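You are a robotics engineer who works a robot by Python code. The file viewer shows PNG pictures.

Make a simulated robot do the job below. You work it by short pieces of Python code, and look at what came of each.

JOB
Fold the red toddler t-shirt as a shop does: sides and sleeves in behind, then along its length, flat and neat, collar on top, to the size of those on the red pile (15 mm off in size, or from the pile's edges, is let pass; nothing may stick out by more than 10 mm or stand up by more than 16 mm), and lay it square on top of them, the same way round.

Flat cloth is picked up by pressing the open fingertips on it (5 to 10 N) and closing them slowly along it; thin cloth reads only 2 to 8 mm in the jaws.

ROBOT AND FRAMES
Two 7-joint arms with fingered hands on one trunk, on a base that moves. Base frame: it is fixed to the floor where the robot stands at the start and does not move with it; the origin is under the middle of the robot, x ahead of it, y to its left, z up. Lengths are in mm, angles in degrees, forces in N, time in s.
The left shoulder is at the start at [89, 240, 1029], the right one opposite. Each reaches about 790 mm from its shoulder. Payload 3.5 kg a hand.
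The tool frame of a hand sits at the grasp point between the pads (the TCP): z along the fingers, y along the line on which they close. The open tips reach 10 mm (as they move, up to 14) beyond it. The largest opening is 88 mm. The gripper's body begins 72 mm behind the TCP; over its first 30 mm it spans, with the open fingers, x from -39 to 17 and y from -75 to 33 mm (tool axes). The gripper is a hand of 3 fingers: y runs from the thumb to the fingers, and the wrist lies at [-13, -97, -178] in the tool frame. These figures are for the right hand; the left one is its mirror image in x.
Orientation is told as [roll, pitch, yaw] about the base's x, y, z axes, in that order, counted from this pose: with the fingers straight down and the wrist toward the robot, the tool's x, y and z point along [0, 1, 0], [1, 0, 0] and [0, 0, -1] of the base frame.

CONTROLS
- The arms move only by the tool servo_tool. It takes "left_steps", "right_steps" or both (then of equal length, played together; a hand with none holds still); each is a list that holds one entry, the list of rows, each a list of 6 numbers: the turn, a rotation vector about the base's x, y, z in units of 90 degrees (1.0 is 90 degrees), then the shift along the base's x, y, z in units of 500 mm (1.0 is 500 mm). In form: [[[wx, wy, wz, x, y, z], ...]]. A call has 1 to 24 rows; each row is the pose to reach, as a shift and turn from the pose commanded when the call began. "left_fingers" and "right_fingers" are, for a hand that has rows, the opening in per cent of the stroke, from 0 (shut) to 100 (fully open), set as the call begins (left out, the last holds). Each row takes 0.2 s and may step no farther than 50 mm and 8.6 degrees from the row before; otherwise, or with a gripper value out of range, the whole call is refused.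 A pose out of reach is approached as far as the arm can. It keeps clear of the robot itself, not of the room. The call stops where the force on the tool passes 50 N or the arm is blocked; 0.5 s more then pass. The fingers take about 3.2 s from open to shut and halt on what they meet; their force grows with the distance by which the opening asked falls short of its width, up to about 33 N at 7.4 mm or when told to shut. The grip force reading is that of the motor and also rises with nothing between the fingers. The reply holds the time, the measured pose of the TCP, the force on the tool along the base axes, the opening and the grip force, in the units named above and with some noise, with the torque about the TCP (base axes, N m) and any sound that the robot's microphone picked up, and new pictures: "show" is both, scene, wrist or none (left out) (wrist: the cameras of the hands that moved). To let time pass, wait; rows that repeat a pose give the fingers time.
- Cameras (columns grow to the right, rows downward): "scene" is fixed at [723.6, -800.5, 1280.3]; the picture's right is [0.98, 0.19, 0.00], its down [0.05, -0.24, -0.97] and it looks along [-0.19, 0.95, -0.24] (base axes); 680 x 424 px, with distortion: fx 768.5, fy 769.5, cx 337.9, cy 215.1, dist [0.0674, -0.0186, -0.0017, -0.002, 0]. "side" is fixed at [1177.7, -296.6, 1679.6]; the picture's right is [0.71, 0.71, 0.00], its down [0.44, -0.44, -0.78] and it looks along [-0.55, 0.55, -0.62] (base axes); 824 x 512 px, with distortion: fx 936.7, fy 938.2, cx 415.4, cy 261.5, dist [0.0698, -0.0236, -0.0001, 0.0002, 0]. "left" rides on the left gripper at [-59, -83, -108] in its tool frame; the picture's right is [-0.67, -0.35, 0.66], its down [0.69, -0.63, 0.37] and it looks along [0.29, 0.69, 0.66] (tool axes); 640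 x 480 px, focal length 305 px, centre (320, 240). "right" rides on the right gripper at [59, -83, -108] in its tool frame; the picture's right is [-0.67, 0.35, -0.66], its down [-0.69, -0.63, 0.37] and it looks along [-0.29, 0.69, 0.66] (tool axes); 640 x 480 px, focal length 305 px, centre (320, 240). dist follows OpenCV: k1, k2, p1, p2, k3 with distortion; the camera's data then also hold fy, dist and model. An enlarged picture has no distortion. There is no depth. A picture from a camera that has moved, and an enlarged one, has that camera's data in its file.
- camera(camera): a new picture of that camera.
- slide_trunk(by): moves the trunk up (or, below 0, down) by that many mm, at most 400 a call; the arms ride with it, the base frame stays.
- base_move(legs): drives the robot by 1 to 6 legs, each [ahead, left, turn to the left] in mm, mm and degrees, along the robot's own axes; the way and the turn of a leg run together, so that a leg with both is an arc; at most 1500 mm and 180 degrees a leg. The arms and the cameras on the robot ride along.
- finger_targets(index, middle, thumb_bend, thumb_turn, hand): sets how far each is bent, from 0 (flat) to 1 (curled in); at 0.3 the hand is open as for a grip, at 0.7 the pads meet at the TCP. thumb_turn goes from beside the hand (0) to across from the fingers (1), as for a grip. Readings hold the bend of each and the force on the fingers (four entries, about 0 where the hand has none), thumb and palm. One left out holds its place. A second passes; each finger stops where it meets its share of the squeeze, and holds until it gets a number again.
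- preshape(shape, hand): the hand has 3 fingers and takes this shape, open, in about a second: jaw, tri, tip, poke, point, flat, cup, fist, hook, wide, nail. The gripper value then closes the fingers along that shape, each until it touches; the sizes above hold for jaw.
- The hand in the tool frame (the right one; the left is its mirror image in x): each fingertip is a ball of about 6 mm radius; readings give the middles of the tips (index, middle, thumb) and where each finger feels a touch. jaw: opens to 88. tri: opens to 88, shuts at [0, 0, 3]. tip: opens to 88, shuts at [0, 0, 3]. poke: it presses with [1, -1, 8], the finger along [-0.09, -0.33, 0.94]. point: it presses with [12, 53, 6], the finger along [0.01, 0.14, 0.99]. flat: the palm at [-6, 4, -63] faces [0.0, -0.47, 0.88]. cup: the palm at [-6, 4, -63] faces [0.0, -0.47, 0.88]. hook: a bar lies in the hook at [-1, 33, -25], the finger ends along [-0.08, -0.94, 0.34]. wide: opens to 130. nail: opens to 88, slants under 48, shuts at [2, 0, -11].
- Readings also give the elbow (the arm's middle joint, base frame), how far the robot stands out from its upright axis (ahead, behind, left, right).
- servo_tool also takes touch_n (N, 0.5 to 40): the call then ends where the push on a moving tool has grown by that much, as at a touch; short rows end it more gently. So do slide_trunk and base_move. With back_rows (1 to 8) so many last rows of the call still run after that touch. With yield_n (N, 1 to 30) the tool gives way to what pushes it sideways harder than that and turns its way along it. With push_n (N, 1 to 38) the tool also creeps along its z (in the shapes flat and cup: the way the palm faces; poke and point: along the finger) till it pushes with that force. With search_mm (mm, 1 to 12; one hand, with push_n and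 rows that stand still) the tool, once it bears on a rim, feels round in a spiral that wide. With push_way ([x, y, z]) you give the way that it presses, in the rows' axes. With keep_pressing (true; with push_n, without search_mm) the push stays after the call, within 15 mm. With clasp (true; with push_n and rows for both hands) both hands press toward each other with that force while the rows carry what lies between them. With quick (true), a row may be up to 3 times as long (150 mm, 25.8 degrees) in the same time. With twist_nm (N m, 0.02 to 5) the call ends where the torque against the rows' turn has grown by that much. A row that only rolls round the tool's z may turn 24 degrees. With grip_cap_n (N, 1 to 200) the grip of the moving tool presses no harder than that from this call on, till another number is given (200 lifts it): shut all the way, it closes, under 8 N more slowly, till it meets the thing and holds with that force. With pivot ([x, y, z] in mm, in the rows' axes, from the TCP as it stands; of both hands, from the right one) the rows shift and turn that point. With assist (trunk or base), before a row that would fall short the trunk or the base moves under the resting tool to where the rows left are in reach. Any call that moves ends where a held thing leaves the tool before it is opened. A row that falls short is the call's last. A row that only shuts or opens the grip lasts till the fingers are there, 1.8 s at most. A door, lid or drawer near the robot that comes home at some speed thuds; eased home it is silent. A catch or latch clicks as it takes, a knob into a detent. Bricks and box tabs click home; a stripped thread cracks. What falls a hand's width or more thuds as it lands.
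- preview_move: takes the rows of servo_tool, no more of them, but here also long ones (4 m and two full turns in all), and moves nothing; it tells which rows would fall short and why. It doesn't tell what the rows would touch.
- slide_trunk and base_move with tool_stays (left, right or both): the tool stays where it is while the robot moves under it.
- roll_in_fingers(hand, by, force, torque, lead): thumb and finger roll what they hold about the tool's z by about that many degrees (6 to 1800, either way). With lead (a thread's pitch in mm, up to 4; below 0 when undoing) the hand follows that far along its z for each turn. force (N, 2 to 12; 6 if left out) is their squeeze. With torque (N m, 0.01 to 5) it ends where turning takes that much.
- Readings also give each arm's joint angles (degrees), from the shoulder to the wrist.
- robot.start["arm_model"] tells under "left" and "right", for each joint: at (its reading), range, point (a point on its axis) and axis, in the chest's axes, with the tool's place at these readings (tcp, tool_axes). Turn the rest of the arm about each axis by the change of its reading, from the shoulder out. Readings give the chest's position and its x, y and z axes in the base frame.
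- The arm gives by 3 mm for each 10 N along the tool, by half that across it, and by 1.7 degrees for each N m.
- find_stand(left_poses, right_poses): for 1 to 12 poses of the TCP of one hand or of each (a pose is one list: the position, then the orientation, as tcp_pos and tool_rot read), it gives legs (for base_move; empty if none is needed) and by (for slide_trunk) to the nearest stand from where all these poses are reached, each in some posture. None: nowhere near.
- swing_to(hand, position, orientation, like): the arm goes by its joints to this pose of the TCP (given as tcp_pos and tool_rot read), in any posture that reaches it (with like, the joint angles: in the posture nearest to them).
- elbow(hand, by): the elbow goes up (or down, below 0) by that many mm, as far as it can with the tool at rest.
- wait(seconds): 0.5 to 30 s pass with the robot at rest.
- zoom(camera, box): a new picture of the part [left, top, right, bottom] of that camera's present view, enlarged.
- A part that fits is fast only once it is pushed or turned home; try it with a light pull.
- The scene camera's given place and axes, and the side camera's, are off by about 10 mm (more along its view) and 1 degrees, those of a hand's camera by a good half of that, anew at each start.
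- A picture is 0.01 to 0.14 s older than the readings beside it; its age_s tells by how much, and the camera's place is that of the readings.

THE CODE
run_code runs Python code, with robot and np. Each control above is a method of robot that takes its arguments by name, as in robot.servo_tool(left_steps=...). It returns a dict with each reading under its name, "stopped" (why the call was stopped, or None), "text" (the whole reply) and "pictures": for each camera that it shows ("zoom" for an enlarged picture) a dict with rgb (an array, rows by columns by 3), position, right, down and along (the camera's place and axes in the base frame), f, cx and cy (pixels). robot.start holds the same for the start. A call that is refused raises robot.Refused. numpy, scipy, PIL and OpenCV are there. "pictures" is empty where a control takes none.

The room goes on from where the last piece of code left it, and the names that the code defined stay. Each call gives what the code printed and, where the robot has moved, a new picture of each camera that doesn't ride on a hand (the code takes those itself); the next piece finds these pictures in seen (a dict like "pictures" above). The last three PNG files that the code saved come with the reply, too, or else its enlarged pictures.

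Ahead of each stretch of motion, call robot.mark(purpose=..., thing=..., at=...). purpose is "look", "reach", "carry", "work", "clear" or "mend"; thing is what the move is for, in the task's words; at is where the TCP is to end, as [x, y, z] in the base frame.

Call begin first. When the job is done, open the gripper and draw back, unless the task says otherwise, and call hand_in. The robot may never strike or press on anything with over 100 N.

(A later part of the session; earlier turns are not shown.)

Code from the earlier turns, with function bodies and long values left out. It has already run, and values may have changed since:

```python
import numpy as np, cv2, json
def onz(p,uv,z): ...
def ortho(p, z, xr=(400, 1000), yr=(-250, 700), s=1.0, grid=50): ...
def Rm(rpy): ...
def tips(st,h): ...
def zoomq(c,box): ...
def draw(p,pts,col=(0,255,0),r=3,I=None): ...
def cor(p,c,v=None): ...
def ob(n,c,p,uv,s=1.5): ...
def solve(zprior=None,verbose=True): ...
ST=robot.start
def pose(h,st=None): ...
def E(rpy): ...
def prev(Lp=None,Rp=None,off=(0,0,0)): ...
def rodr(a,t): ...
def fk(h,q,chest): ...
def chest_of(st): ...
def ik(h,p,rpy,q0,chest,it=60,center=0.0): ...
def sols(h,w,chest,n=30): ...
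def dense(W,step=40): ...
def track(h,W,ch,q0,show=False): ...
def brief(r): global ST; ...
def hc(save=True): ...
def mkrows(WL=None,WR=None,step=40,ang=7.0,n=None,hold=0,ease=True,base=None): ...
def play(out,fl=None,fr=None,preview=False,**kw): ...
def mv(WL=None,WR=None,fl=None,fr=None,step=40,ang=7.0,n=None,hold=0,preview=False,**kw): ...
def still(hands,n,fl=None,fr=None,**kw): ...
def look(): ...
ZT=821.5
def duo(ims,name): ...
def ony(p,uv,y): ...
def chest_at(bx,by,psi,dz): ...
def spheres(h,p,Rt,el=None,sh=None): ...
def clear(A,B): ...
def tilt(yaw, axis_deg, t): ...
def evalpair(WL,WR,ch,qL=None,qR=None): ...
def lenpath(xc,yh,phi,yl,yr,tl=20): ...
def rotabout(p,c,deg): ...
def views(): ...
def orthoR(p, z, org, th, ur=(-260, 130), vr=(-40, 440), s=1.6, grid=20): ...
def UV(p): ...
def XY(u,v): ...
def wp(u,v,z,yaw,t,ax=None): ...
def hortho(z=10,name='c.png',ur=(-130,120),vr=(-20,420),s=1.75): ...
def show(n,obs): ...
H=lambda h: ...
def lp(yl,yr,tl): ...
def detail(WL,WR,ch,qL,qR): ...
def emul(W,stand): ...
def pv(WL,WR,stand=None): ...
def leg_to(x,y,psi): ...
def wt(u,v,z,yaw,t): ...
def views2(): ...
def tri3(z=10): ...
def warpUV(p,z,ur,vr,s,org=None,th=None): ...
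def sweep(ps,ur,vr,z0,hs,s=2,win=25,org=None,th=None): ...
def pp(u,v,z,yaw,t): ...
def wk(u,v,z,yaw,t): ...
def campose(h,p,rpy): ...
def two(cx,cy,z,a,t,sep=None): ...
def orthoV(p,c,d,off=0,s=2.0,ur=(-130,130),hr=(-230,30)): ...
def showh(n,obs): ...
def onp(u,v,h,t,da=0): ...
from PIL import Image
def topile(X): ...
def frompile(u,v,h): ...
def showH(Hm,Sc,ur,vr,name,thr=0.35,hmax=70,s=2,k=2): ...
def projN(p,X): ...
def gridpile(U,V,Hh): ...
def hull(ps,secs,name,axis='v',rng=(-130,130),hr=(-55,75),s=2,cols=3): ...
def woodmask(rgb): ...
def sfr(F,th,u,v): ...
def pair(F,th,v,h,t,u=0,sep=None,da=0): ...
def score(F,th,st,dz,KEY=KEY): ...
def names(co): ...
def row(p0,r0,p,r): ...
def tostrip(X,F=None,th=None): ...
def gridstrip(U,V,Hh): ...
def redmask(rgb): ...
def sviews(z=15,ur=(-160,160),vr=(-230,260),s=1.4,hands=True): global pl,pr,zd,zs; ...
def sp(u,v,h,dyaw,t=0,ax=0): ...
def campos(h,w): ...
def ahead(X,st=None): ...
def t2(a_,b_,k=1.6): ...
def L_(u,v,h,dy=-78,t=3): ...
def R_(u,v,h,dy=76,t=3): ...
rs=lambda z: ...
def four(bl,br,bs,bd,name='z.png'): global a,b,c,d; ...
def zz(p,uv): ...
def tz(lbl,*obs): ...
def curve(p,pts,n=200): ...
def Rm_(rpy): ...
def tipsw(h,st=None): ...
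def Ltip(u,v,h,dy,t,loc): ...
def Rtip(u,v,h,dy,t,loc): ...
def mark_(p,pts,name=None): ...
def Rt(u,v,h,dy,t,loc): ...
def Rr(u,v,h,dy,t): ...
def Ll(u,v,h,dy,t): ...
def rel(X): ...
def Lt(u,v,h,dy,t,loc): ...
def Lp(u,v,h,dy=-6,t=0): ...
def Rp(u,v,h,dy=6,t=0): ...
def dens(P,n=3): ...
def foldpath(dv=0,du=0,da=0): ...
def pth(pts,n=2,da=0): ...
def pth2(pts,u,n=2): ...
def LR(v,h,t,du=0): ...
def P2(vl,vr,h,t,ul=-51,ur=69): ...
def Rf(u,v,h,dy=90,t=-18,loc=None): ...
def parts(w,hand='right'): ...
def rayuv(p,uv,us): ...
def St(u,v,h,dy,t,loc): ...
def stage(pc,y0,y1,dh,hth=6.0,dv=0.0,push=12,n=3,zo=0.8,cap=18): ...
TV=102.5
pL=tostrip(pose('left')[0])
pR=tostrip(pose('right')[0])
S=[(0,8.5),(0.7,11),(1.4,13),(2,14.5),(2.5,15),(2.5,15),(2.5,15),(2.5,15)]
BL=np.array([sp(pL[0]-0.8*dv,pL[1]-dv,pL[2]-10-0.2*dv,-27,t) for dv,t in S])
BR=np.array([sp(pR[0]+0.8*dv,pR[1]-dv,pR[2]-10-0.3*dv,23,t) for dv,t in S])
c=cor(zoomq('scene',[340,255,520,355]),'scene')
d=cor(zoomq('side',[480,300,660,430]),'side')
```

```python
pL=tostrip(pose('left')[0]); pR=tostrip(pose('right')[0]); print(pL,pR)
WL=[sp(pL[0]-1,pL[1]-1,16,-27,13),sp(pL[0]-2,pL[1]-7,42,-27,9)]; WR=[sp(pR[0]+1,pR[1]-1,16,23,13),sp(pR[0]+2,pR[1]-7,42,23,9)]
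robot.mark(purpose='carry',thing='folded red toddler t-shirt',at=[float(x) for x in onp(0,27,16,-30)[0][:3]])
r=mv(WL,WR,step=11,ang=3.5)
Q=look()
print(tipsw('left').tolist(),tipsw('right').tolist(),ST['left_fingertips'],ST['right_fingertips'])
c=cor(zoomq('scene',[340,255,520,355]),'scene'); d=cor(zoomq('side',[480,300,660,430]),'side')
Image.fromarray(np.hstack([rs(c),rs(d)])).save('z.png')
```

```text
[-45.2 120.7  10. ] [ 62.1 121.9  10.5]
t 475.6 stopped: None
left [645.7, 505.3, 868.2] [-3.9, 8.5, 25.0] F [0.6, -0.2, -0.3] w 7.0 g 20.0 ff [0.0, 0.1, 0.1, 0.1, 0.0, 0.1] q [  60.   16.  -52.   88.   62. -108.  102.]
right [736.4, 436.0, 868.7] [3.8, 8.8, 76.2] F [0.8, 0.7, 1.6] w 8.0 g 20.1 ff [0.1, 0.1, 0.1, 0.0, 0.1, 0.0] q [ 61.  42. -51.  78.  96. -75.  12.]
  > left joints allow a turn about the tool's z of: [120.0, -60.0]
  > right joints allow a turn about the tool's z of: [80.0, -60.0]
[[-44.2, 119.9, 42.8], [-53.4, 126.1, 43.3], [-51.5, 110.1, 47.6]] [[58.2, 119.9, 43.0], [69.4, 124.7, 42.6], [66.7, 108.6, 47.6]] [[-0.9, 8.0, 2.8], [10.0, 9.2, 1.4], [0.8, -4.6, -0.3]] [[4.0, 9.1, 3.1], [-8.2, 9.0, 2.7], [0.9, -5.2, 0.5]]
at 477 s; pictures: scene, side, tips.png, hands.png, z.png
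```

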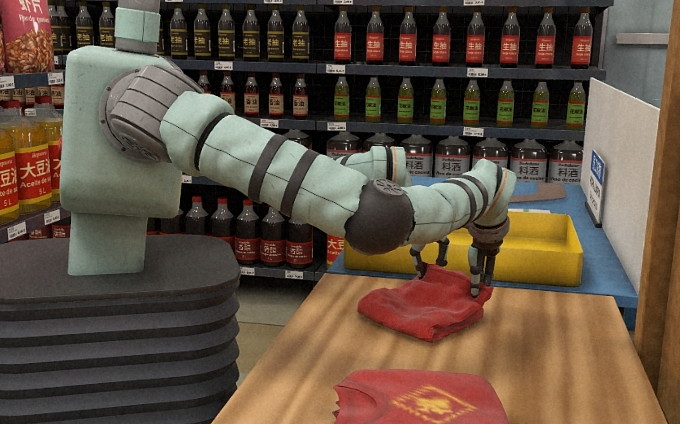

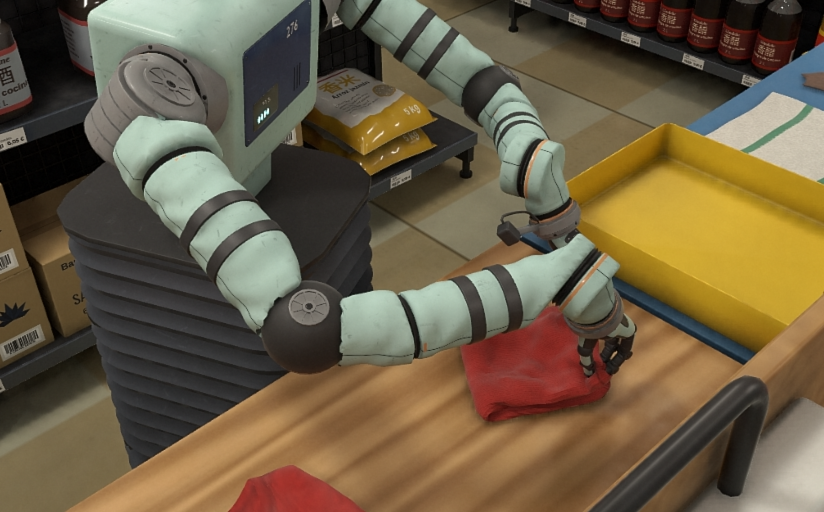

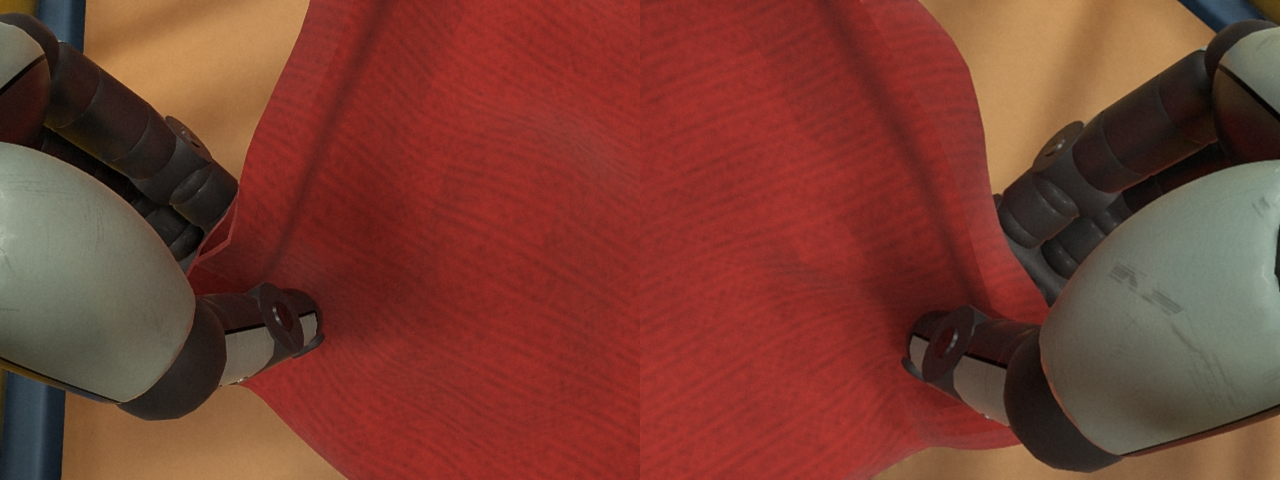

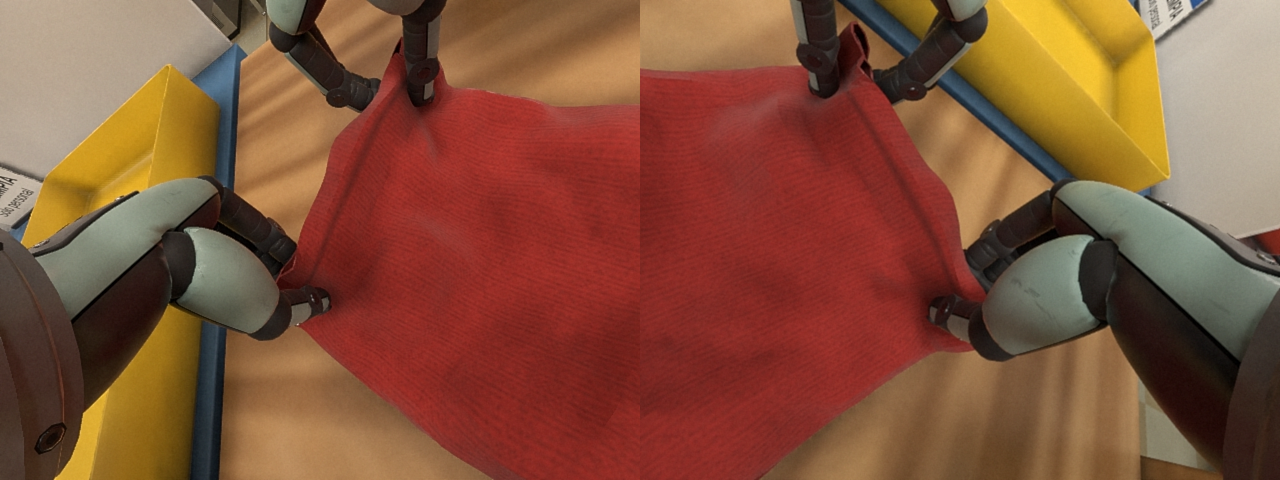

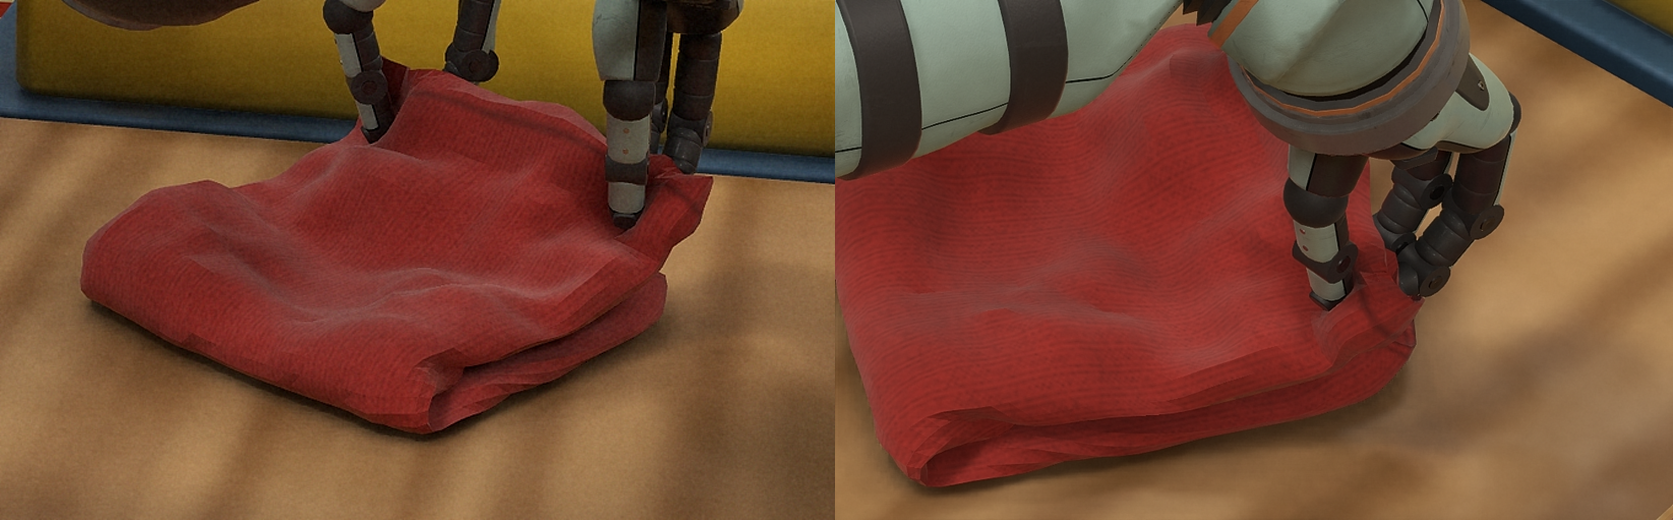

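```python
c=cor(zoomq('scene',[440,275,520,335]),'scene'); d=cor(zoomq('side',[560,345,640,415]),'side')
Image.fromarray(np.hstack([rs(c),rs(d)])).save('z.png')
print(rs(c).shape,rs(d).shape)
```

```text
(520, 835, 3) (520, 838, 3)
at 480 s; pictures: z.png
```

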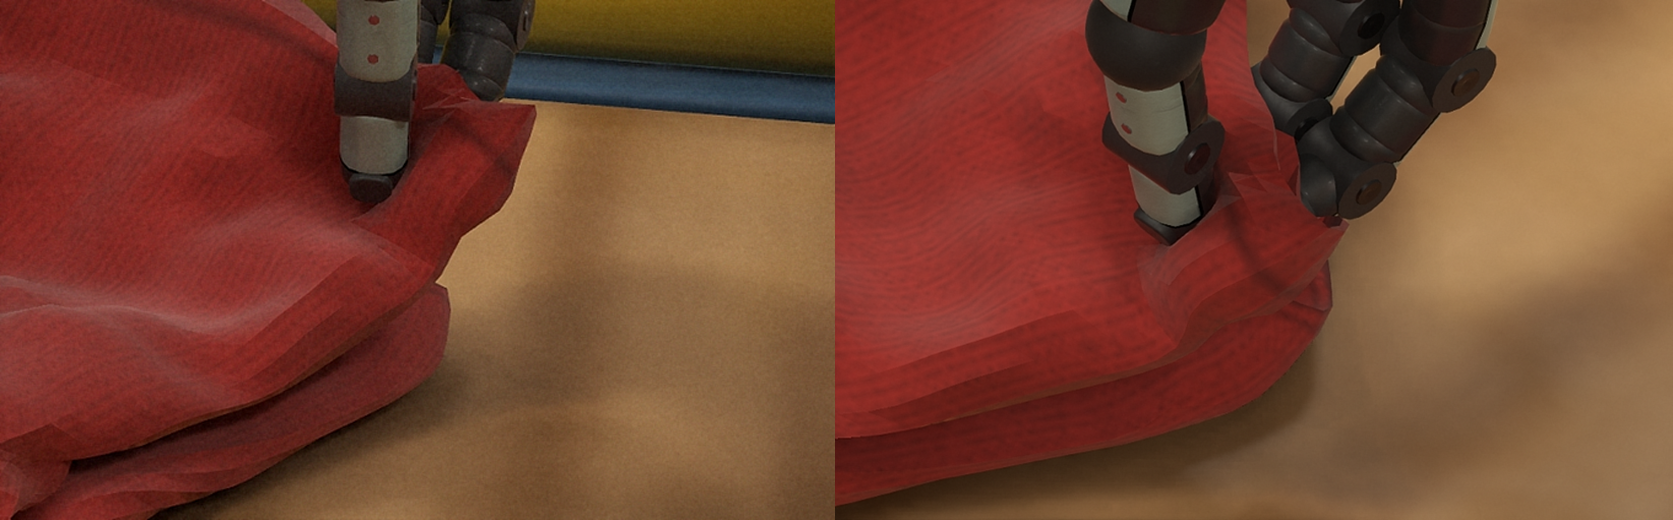

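```python
tz('R shoulder corner',(c,(447,287)),(d,(1331-835,307)))
pL=tostrip(pose('left')[0]); pR=tostrip(pose('right')[0])
WL=[sp(pL[0],pL[1]-18,78,-27,5)]; WR=[sp(pR[0],pR[1]-18,78,23,5)]
r=mv(WL,WR,step=11,ang=3.5)
Q=look()
print(tipsw('left').tolist(),tipsw('right').tolist())
c=cor(zoomq('scene',[340,235,520,355]),'scene'); d=cor(zoomq('side',[470,290,660,430]),'side')
Image.fromarray(np.hstack([rs(c),rs(d)])).save('z.png')
```

```text
R shoulder corner [ 61.1 140.4  10.9] [0.4, 0.4]
t 482.0 stopped: None
left [634.9, 490.8, 909.8] [-2.0, 4.3, 25.6] F [1.1, 0.4, 0.1] w 7.0 g 20.0 ff [0.1, 0.0, 0.1, 0.0, 0.0, 0.0] q [  62.   15.  -51.   95.   65. -120.  110.]
right [726.0, 421.6, 909.4] [1.8, 4.4, 75.6] F [1.9, -0.2, 0.5] w 6.7 g 20.1 ff [0.0, 0.1, 0.0, 0.1, 0.0, 0.0] q [ 60.  49. -48.  91.  94. -74.  17.]
  > left joints allow a turn about the tool's z of: [150.0, -40.0]
  > right joints allow a turn about the tool's z of: [80.0, -90.0]
[[-43.4, 103.2, 85.1], [-53.2, 108.2, 85.9], [-51.2, 91.9, 88.9]] [[61.8, 102.8, 84.3], [72.1, 105.8, 85.2], [68.6, 90.9, 87.1]]
at 482 s; pictures: scene, side, tips.png, hands.png, z.png
```

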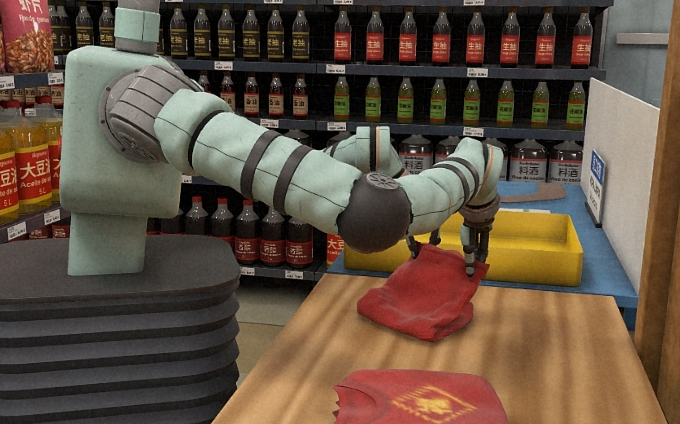

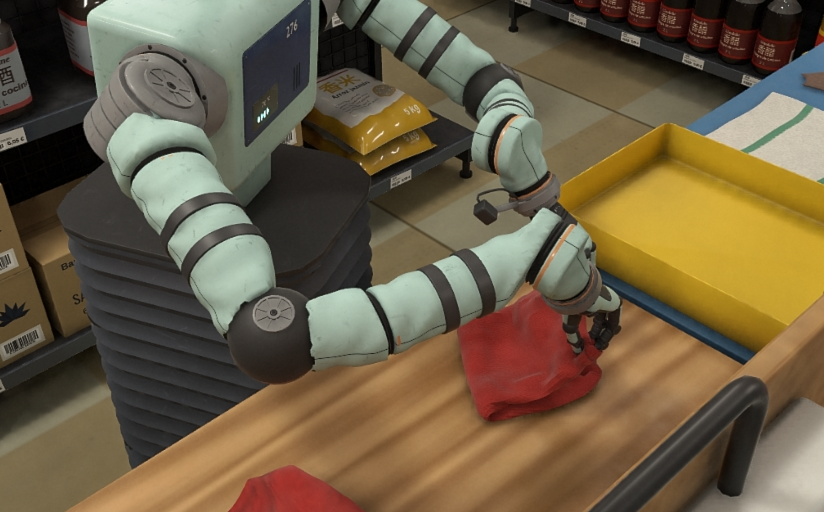

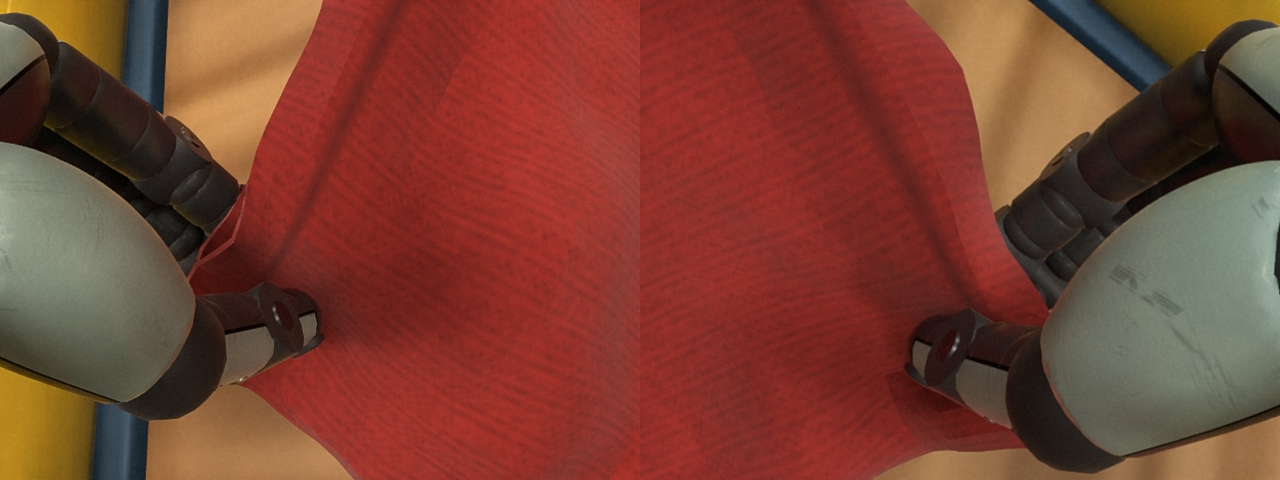

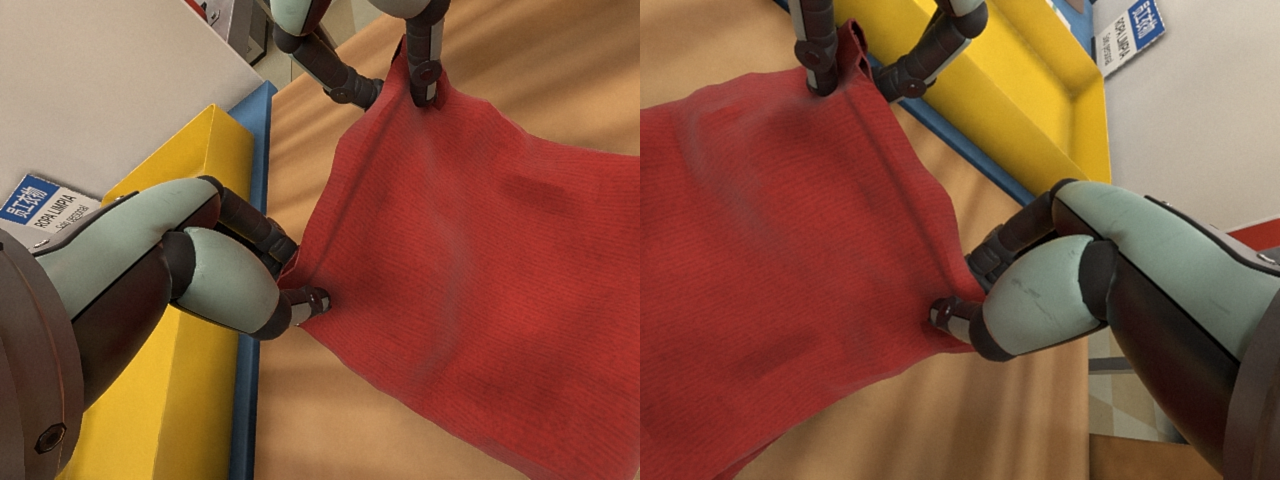

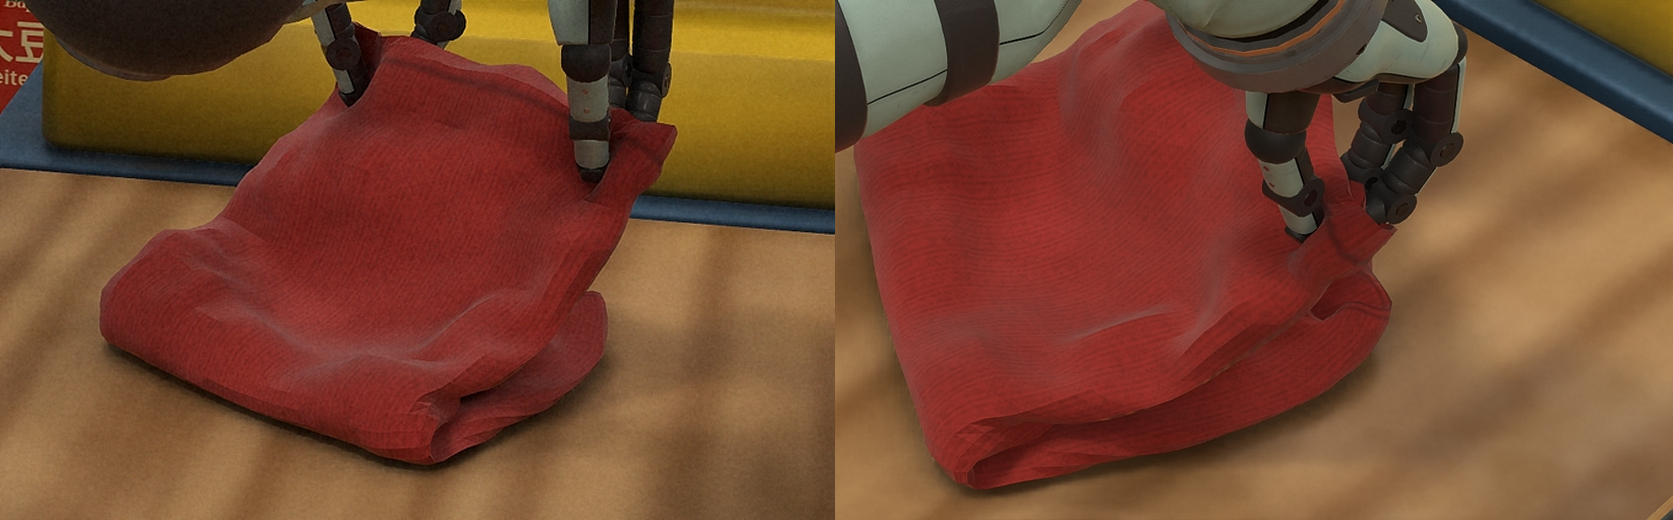

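```python
robot.mark(purpose='mend',thing='red toddler t-shirt, take the right shoulder into the pinch',at=[float(x) for x in sp(63,121,8,23,9)[:3]])
r=mv([sp(-47,107,55,-27,7),sp(-46,116,32,-27,9)],[sp(65,108,58,23,7),sp(65,113,44,23,9)],step=12,ang=3.5)
Q=look()
print(tipsw('left').tolist(),tipsw('right').tolist())
c=cor(zoomq('scene',[430,270,520,340]),'scene'); d=cor(zoomq('side',[550,340,650,420]),'side')
Image.fromarray(np.hstack([rs(c),rs(d)])).save('z.png')
```

```text
t 483.7 stopped: None
left [648.9, 506.1, 863.1] [-4.3, 7.8, 25.2] F [-0.4, -1.3, 1.6] w 7.0 g 19.5 ff [0.0, 0.0, 0.0, 0.1, 0.0, 0.1] q [  59.   16.  -52.   87.   60. -106.  101.]
right [735.2, 436.0, 875.2] [3.4, 8.2, 75.9] F [1.5, 0.9, 1.7] w 5.8 g 20.1 ff [0.0, 0.0, 0.0, 0.0, 0.0, 0.0] q [ 61.  42. -51.  80.  95. -75.  13.]
  > left joints allow a turn about the tool's z of: [120.0, -70.0]
  > right joints allow a turn about the tool's z of: [70.0, -60.0]
[[-41.5, 123.6, 37.9], [-51.3, 128.7, 38.2], [-49.4, 112.7, 42.5]] [[60.3, 119.6, 49.6], [70.6, 122.6, 50.3], [67.2, 107.9, 53.3]]
at 484 s; pictures: scene, side, tips.png, hands.png, z.png
```

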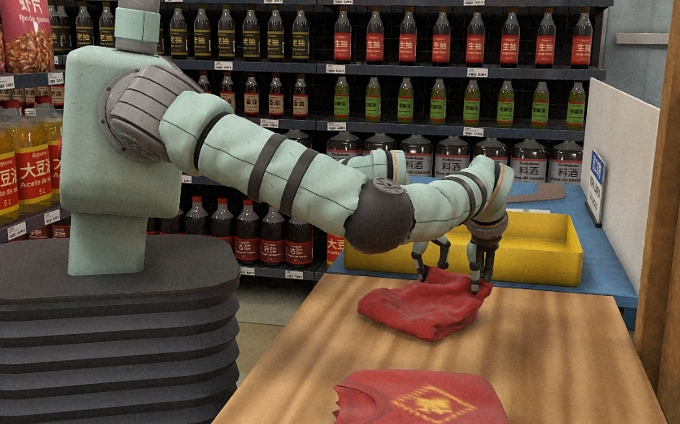

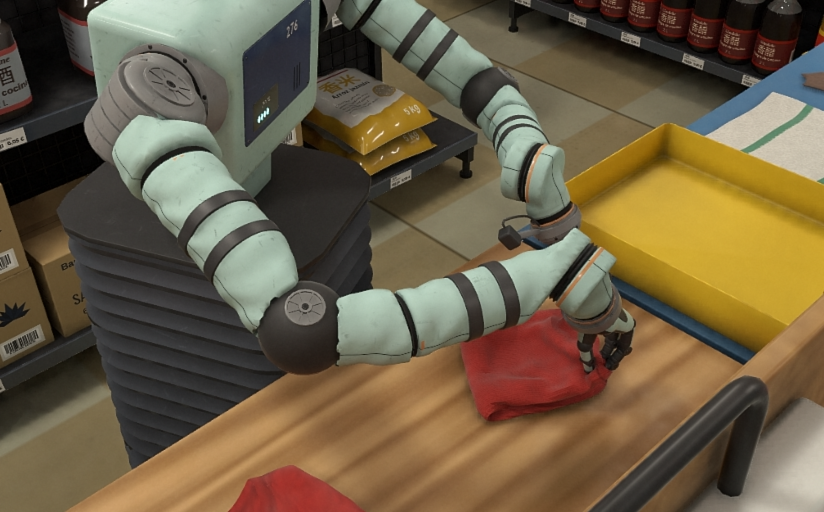

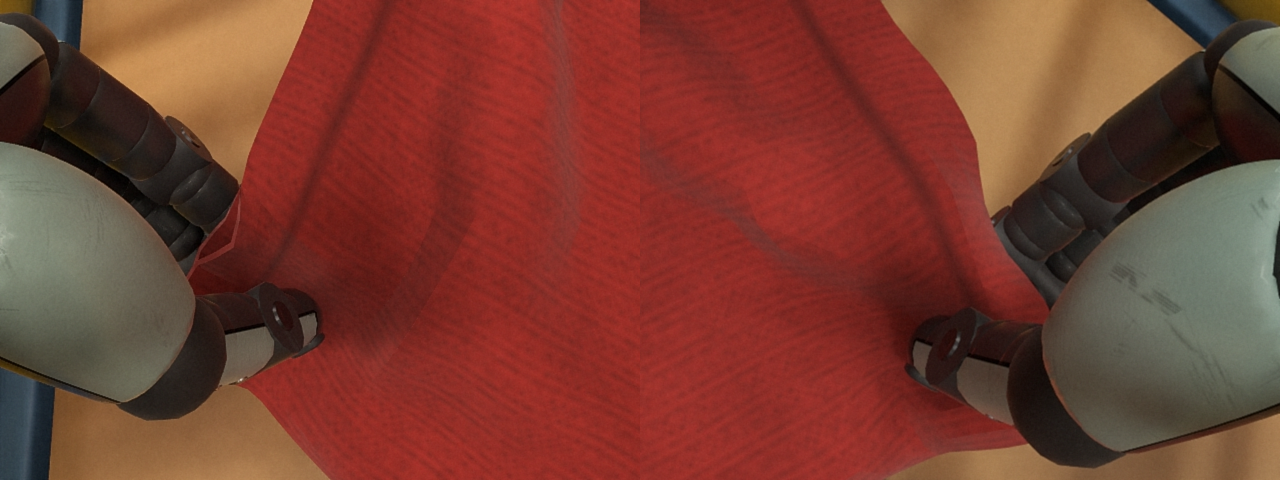

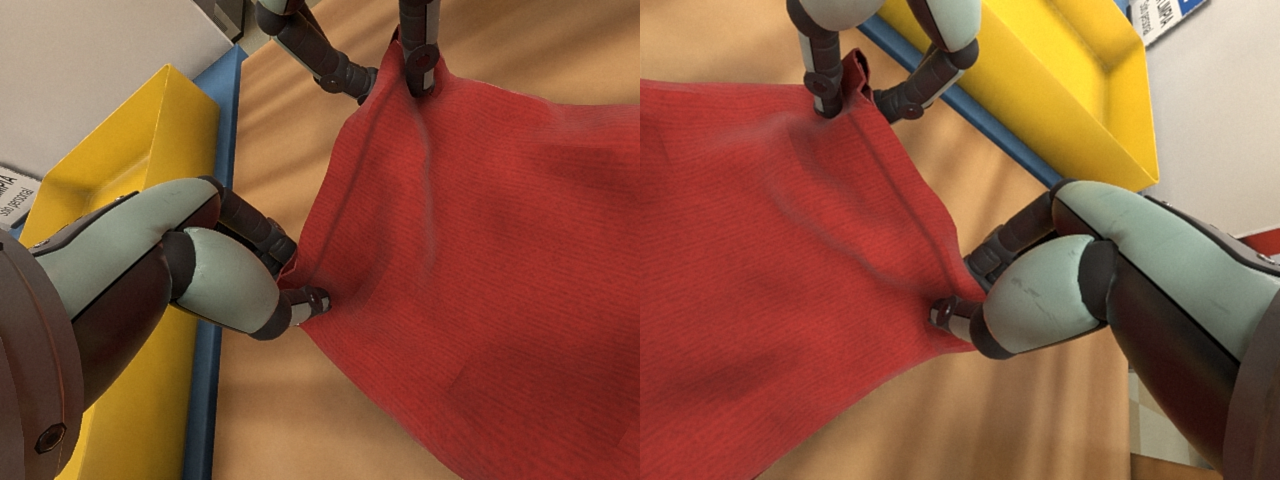

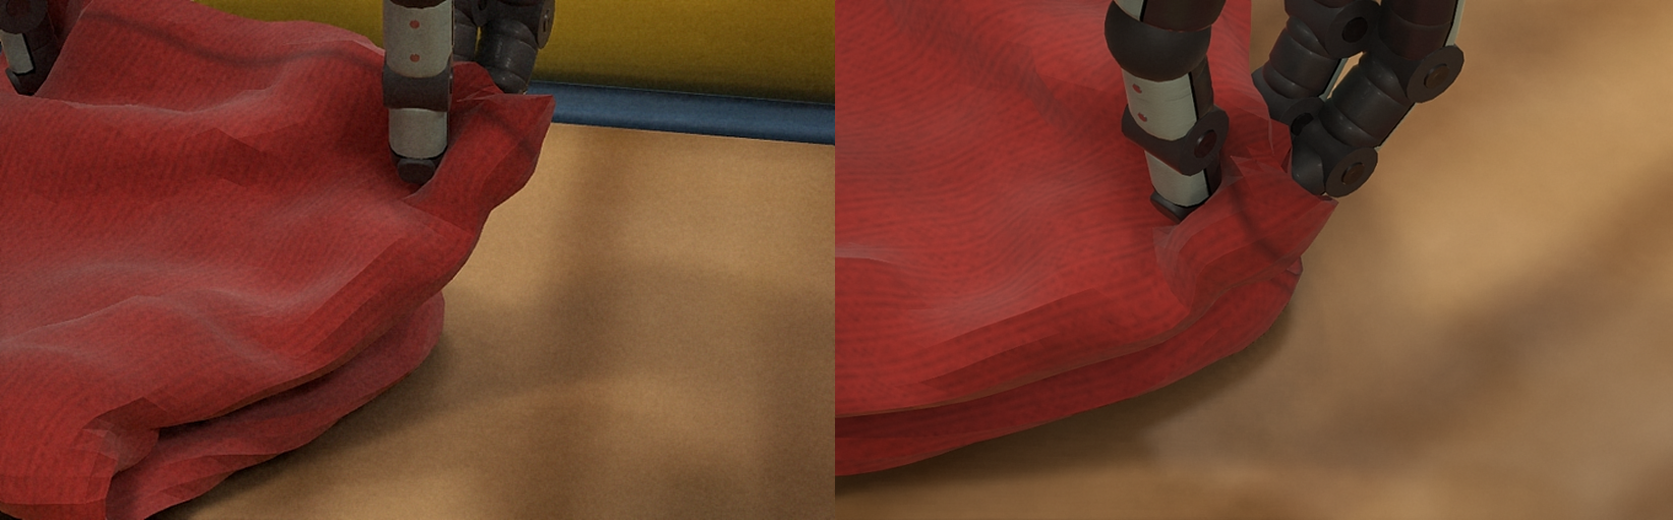

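```python
tz('R shoulder corner',(c,(443,297)),(d,(1302-835,268)))
tz('R shoulder low',(c,(437,345)),(d,(1270-835,330)))
tz('R hem corner',(c,(554,96)),(d,(1338-835,201)))
for uv in [(1302,268),(1270,330),(1200,362),(1100,392),(950,440),(840,475)]: print(uv,tostrip(onz(*zz(d,(uv[0]-835,uv[1])),ZT+4)))
for uv in [(443,297),(437,345),(380,390),(300,450),(200,490)]: print(uv,tostrip(onz(*zz(c,uv),ZT+4)))
```

```text
R shoulder corner [ 48.3 141.7   4.9] [2.1, 2.1]
R shoulder low [ 54.  134.2  -4.1] [1.1, 1.1]
R hem corner [ 86.3 129.5  64.1] [0.2, 0.2]
(1302, 268) [ 44.7 141.9   4. ]
(1270, 330) [ 60.1 131.    4. ]
(1200, 362) [ 66.6 115.4   4. ]
(1100, 392) [71.7 94.3  4. ]
(950, 440) [80. 63.  4.]
(840, 475) [85.9 40.3  4. ]
(443, 297) [ 50.5 141.5   4. ]
(437, 345) [ 69.1 115.6   4. ]
(380, 390) [78.5 83.7  4. ]
(300, 450) [89.8 42.5  4. ]
(200, 490) [90.7  8.8  4. ]
at 484 s; pictures: none, as the robot has not moved
```

```python
lth=[0.9,-5.2,0.5]
wl=sp(-47,109,62,-27,6)
W=[St(58,111,28,26,9,lth),St(52,113,10,28,9,lth),St(52,112,9,28,3,[0,-30,2.4]),St(52,112,6.5,28,6,[0,-30,2.4]),St(50,116,6,28,14,[0,-7,1])]
detail([wl]*5,W,chest_of(ST),ST['left_joint angles'],ST['right_joint angles'])
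for w in W: print(tostrip(w[:3]))
```

```text
[644. 501. 894.] [  61.   15.  -51.   91.   62. -113.  105.] 0 38 [ 326.  244. -121.] | [ 61.  39. -51.  75.  96. -74.   7.] 0 62 | 27
[644. 501. 894.] [  61.   15.  -51.   91.   62. -113.  105.] 0 38 [ 326.  244. -121.] | [ 60.  37. -51.  73.  95. -72.   3.] 0 60 | 35
[644. 501. 894.] [  61.   15.  -51.   91.   62. -113.  105.] 0 38 [ 326.  244. -121.] | [ 59.  35. -50.  73.  90. -66.   1.] 0 58 | 33
[644. 501. 894.] [  61.   15.  -51.   91.   62. -113.  105.] 0 38 [ 326.  244. -121.] | [ 60.  34. -51.  70.  92. -69.   1.] 0 57 | 34
[644. 501. 894.] [  61.   15.  -51.   91.   62. -113.  105.] 0 38 [ 326.  244. -121.] | [ 63.  34. -53.  66.  99. -77.   4.] 0 57 | 34
[ 56.5 116.1  33.7]
[ 50.4 118.   15.7]
[ 37.9 138.6  16. ]
[ 37.9 138.6  12.1]
[ 46.7 122.2  11.5]
at 484 s; pictures: none, as the robot has not moved
```

```python
r=mv([sp(-46.5,113,46,-27,8),wl],W[:2],step=11,ang=3.5)
ys=[5.5,7,10,13,16,19,22,25,27.5,29.5,30]
BR=np.array([St(52,113-0.15*i,9.5,28,9-0.6*i,[0,-y,0.5+0.19*i]) for i,y in enumerate(ys)])
r=play({'right':BR},fr=54)
Q=look()
print(tipsw('left').tolist(),tipsw('right').tolist(),ST['right_fingertips'])
c=cor(zoomq('scene',[400,255,520,345]),'scene'); d=cor(zoomq('side',[540,330,660,425]),'side')
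Image.fromarray(np.hstack([rs(c),rs(d)])).save('z.png')
```

```text
t 485.2 stopped: None
left [644.3, 500.4, 893.9] [-2.7, 5.6, 25.8] F [0.6, -1.0, 0.9] w 7.0 g 19.9 ff [0.0, 0.0, 0.0, 0.0, 0.0, 0.1] q [  62.   16.  -52.   91.   63. -114.  107.]
right [727.1, 448.4, 837.3] [4.4, 8.2, 80.9] F [2.1, 1.8, 2.5] w 5.4 g 19.9 ff [0.1, 0.0, 0.1, 0.1, 0.1, 0.1] q [ 60.  38. -51.  74.  95. -73.   4.]
  > left joints allow a turn about the tool's z of: [130.0, -40.0]
  > right joints allow a turn about the tool's z of: [70.0, -50.0]
t 487.7 stopped: None
left [644.2, 500.5, 893.7] [-2.7, 5.7, 25.8] F [0.4, -0.9, 1.0] w 7.0 g 20.3 ff [0.0, 0.1, 0.0, 0.0, 0.1, 0.0] q [  62.   16.  -52.   91.   63. -114.  107.]
right [729.2, 472.4, 837.9] [1.4, 2.6, 80.6] F [0.7, 0.0, 2.3] w 48.3 g 0.0 ff [0.1, 0.0, 0.1, 0.0, 0.0, 0.0] q [ 58.  36. -50.  75.  89. -66.   2.]
  > right joints allow a turn about the tool's z of: [60.0, -50.0]
[[-41.9, 116.5, 68.8], [-51.8, 121.5, 69.4], [-49.7, 105.3, 72.9]] [[19.7, 161.8, 12.0], [31.5, 167.6, 12.1], [52.1, 110.6, 14.8]] [[4.7, 29.3, 3.2], [-8.4, 28.9, 2.8], [0.2, -31.1, 3.0]]
at 488 s; pictures: scene, side, tips.png, hands.png, z.png
```

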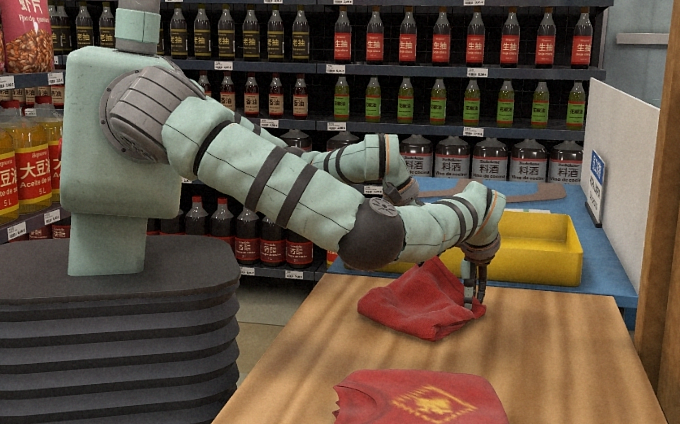

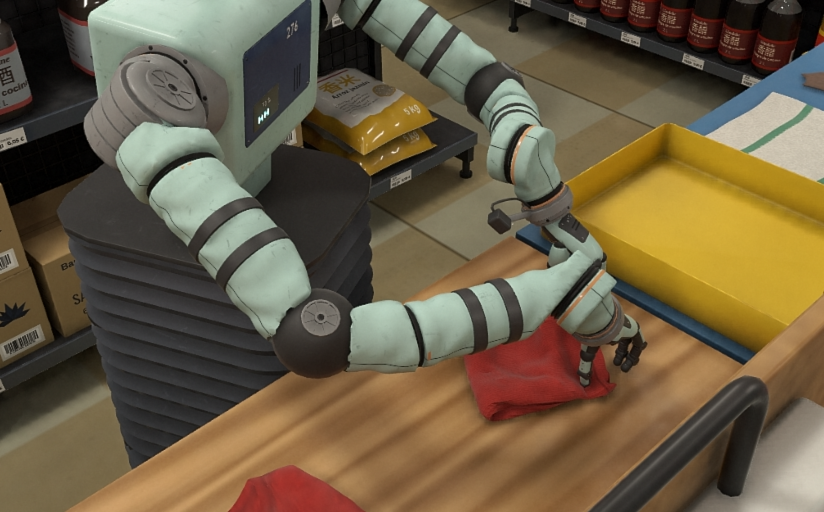

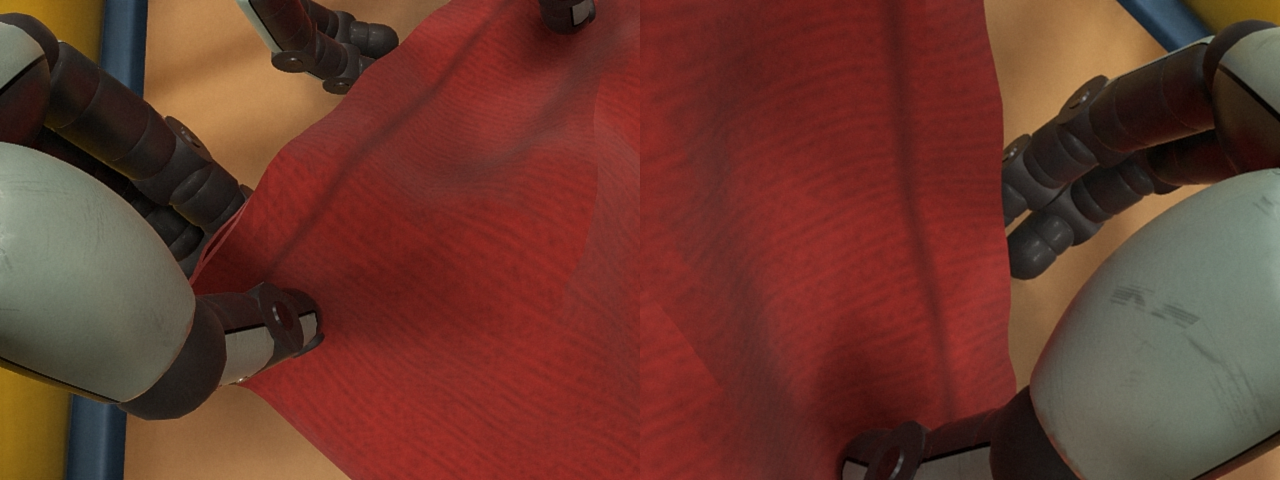

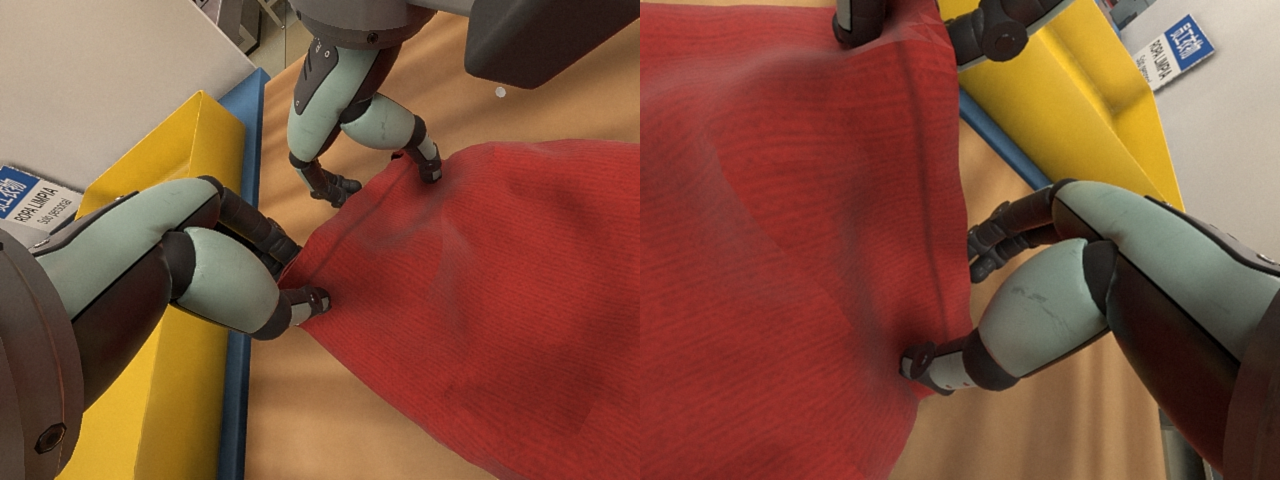

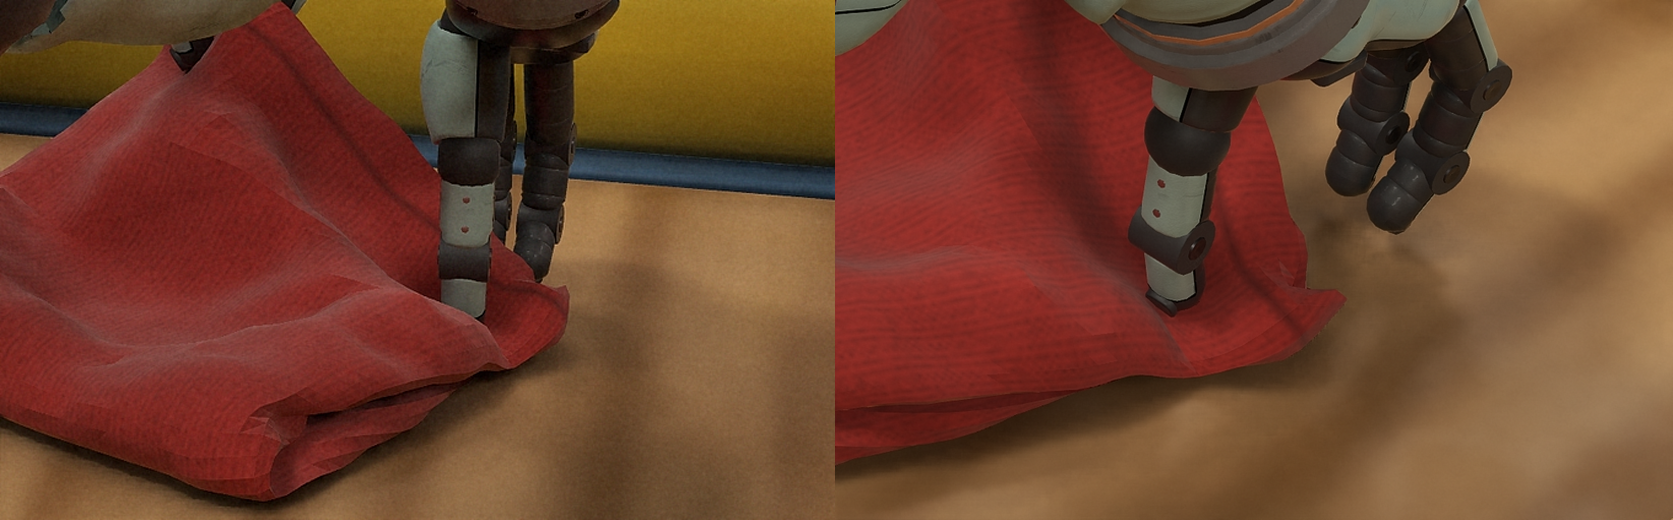

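```python
BR=np.array([St(51.5,110,h,28,t,[0,-31,2.6]) for h,t in [(7,4.8),(5.2,5.8),(4.4,6.0),(4.4,6.0)]])
r=play({'right':BR})
print(tipsw('right').tolist())
```

```text
t 488.7 stopped: None
left [644.0, 500.5, 893.8] [-2.7, 5.7, 25.8] F [0.3, -0.9, 0.9] w 7.0 g 20.2 ff [0.1, 0.1, 0.1, 0.0, 0.0, 0.0] q [  62.   16.  -52.   91.   63. -114.  106.]
right [728.2, 472.2, 833.2] [2.6, 5.1, 80.7] F [0.8, -0.3, 5.4] w 48.0 g 0.1 ff [0.0, 1.5, 0.0, 0.1, 0.0, 0.0] q [ 60.  35. -51.  72.  91. -69.   2.]
  > right joints allow a turn about the tool's z of: [60.0, -40.0]
[[19.1, 160.8, 6.1], [30.8, 166.6, 6.0], [51.4, 109.8, 11.5]]
at 489 s; pictures: scene, side
```

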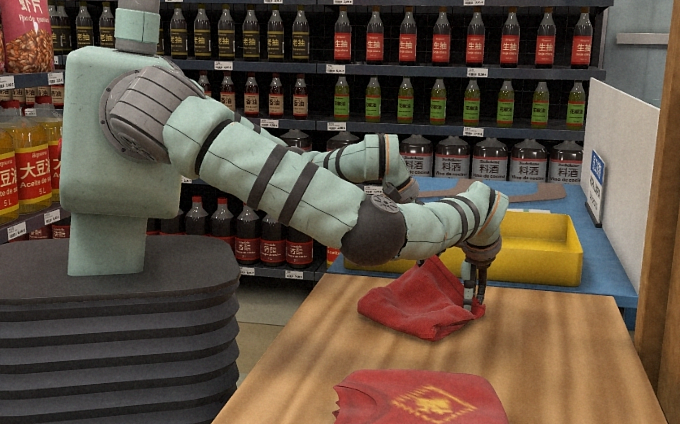

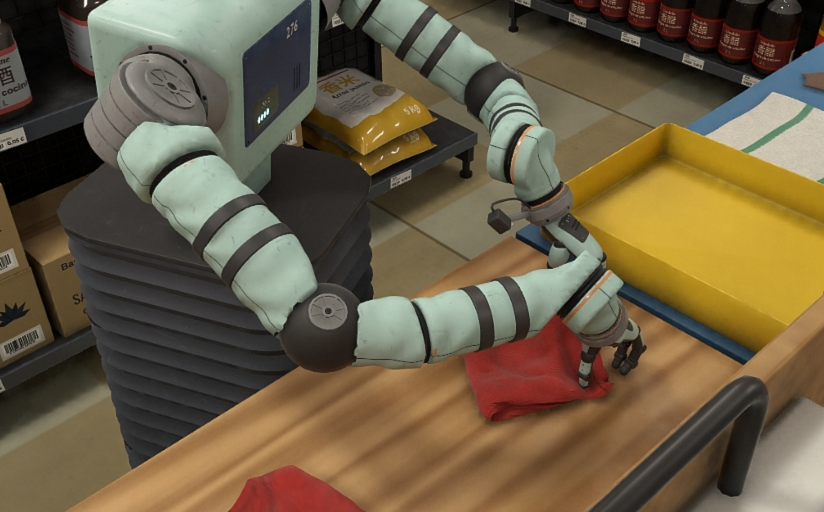

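```python
ys=[29,26,23,20,17,14,11.5,9.5,8,8,8,8]; ts=[6.9,7.9,9.2,10.8,12.8,15,17,18,18,18,18,18]
BR=np.array([St(51.3-0.1*i,110+0.35*i,5.7,28,t,[0,-y,2.6-0.1*i]) for i,(y,t) in enumerate(zip(ys,ts))])
r=play({'right':BR},fr=0,push_n=11,grip_cap_n=20)
Q=look()
print(tipsw('left').tolist(),tipsw('right').tolist(),ST['right_fingertips'])
c=cor(zoomq('scene',[400,255,520,345]),'scene'); d=cor(zoomq('side',[540,330,660,425]),'side')
Image.fromarray(np.hstack([rs(c),rs(d)])).save('z.png')
```

```text
t 491.6 stopped: None
left [643.4, 500.5, 894.0] [-2.7, 5.6, 25.8] F [0.4, -0.9, 0.9] w 7.0 g 20.2 ff [0.0, 0.0, 0.0, 0.0, 0.0, 0.0] q [  62.   16.  -52.   91.   63. -114.  106.]
right [724.8, 453.5, 831.9] [8.8, 16.0, 81.9] F [0.4, 0.8, 10.7] w 0.0 g 20.5 ff [0.1, 0.7, 0.0, 0.0, 0.0, 0.0] q [ 65.  32. -54.  62. 102. -82.   5.]
  > right joints allow a turn about the tool's z of: [60.0, -30.0]
[[-42.5, 116.0, 69.2], [-52.4, 121.0, 69.7], [-50.4, 104.8, 73.2]] [[40.7, 118.4, 8.6], [50.4, 125.4, 6.5], [52.5, 110.2, 9.5]] [[5.1, 1.0, 2.4], [-6.9, 2.8, 2.2], [-1.5, -11.7, 4.1]]
at 492 s; pictures: scene, side, tips.png, hands.png, z.png
```

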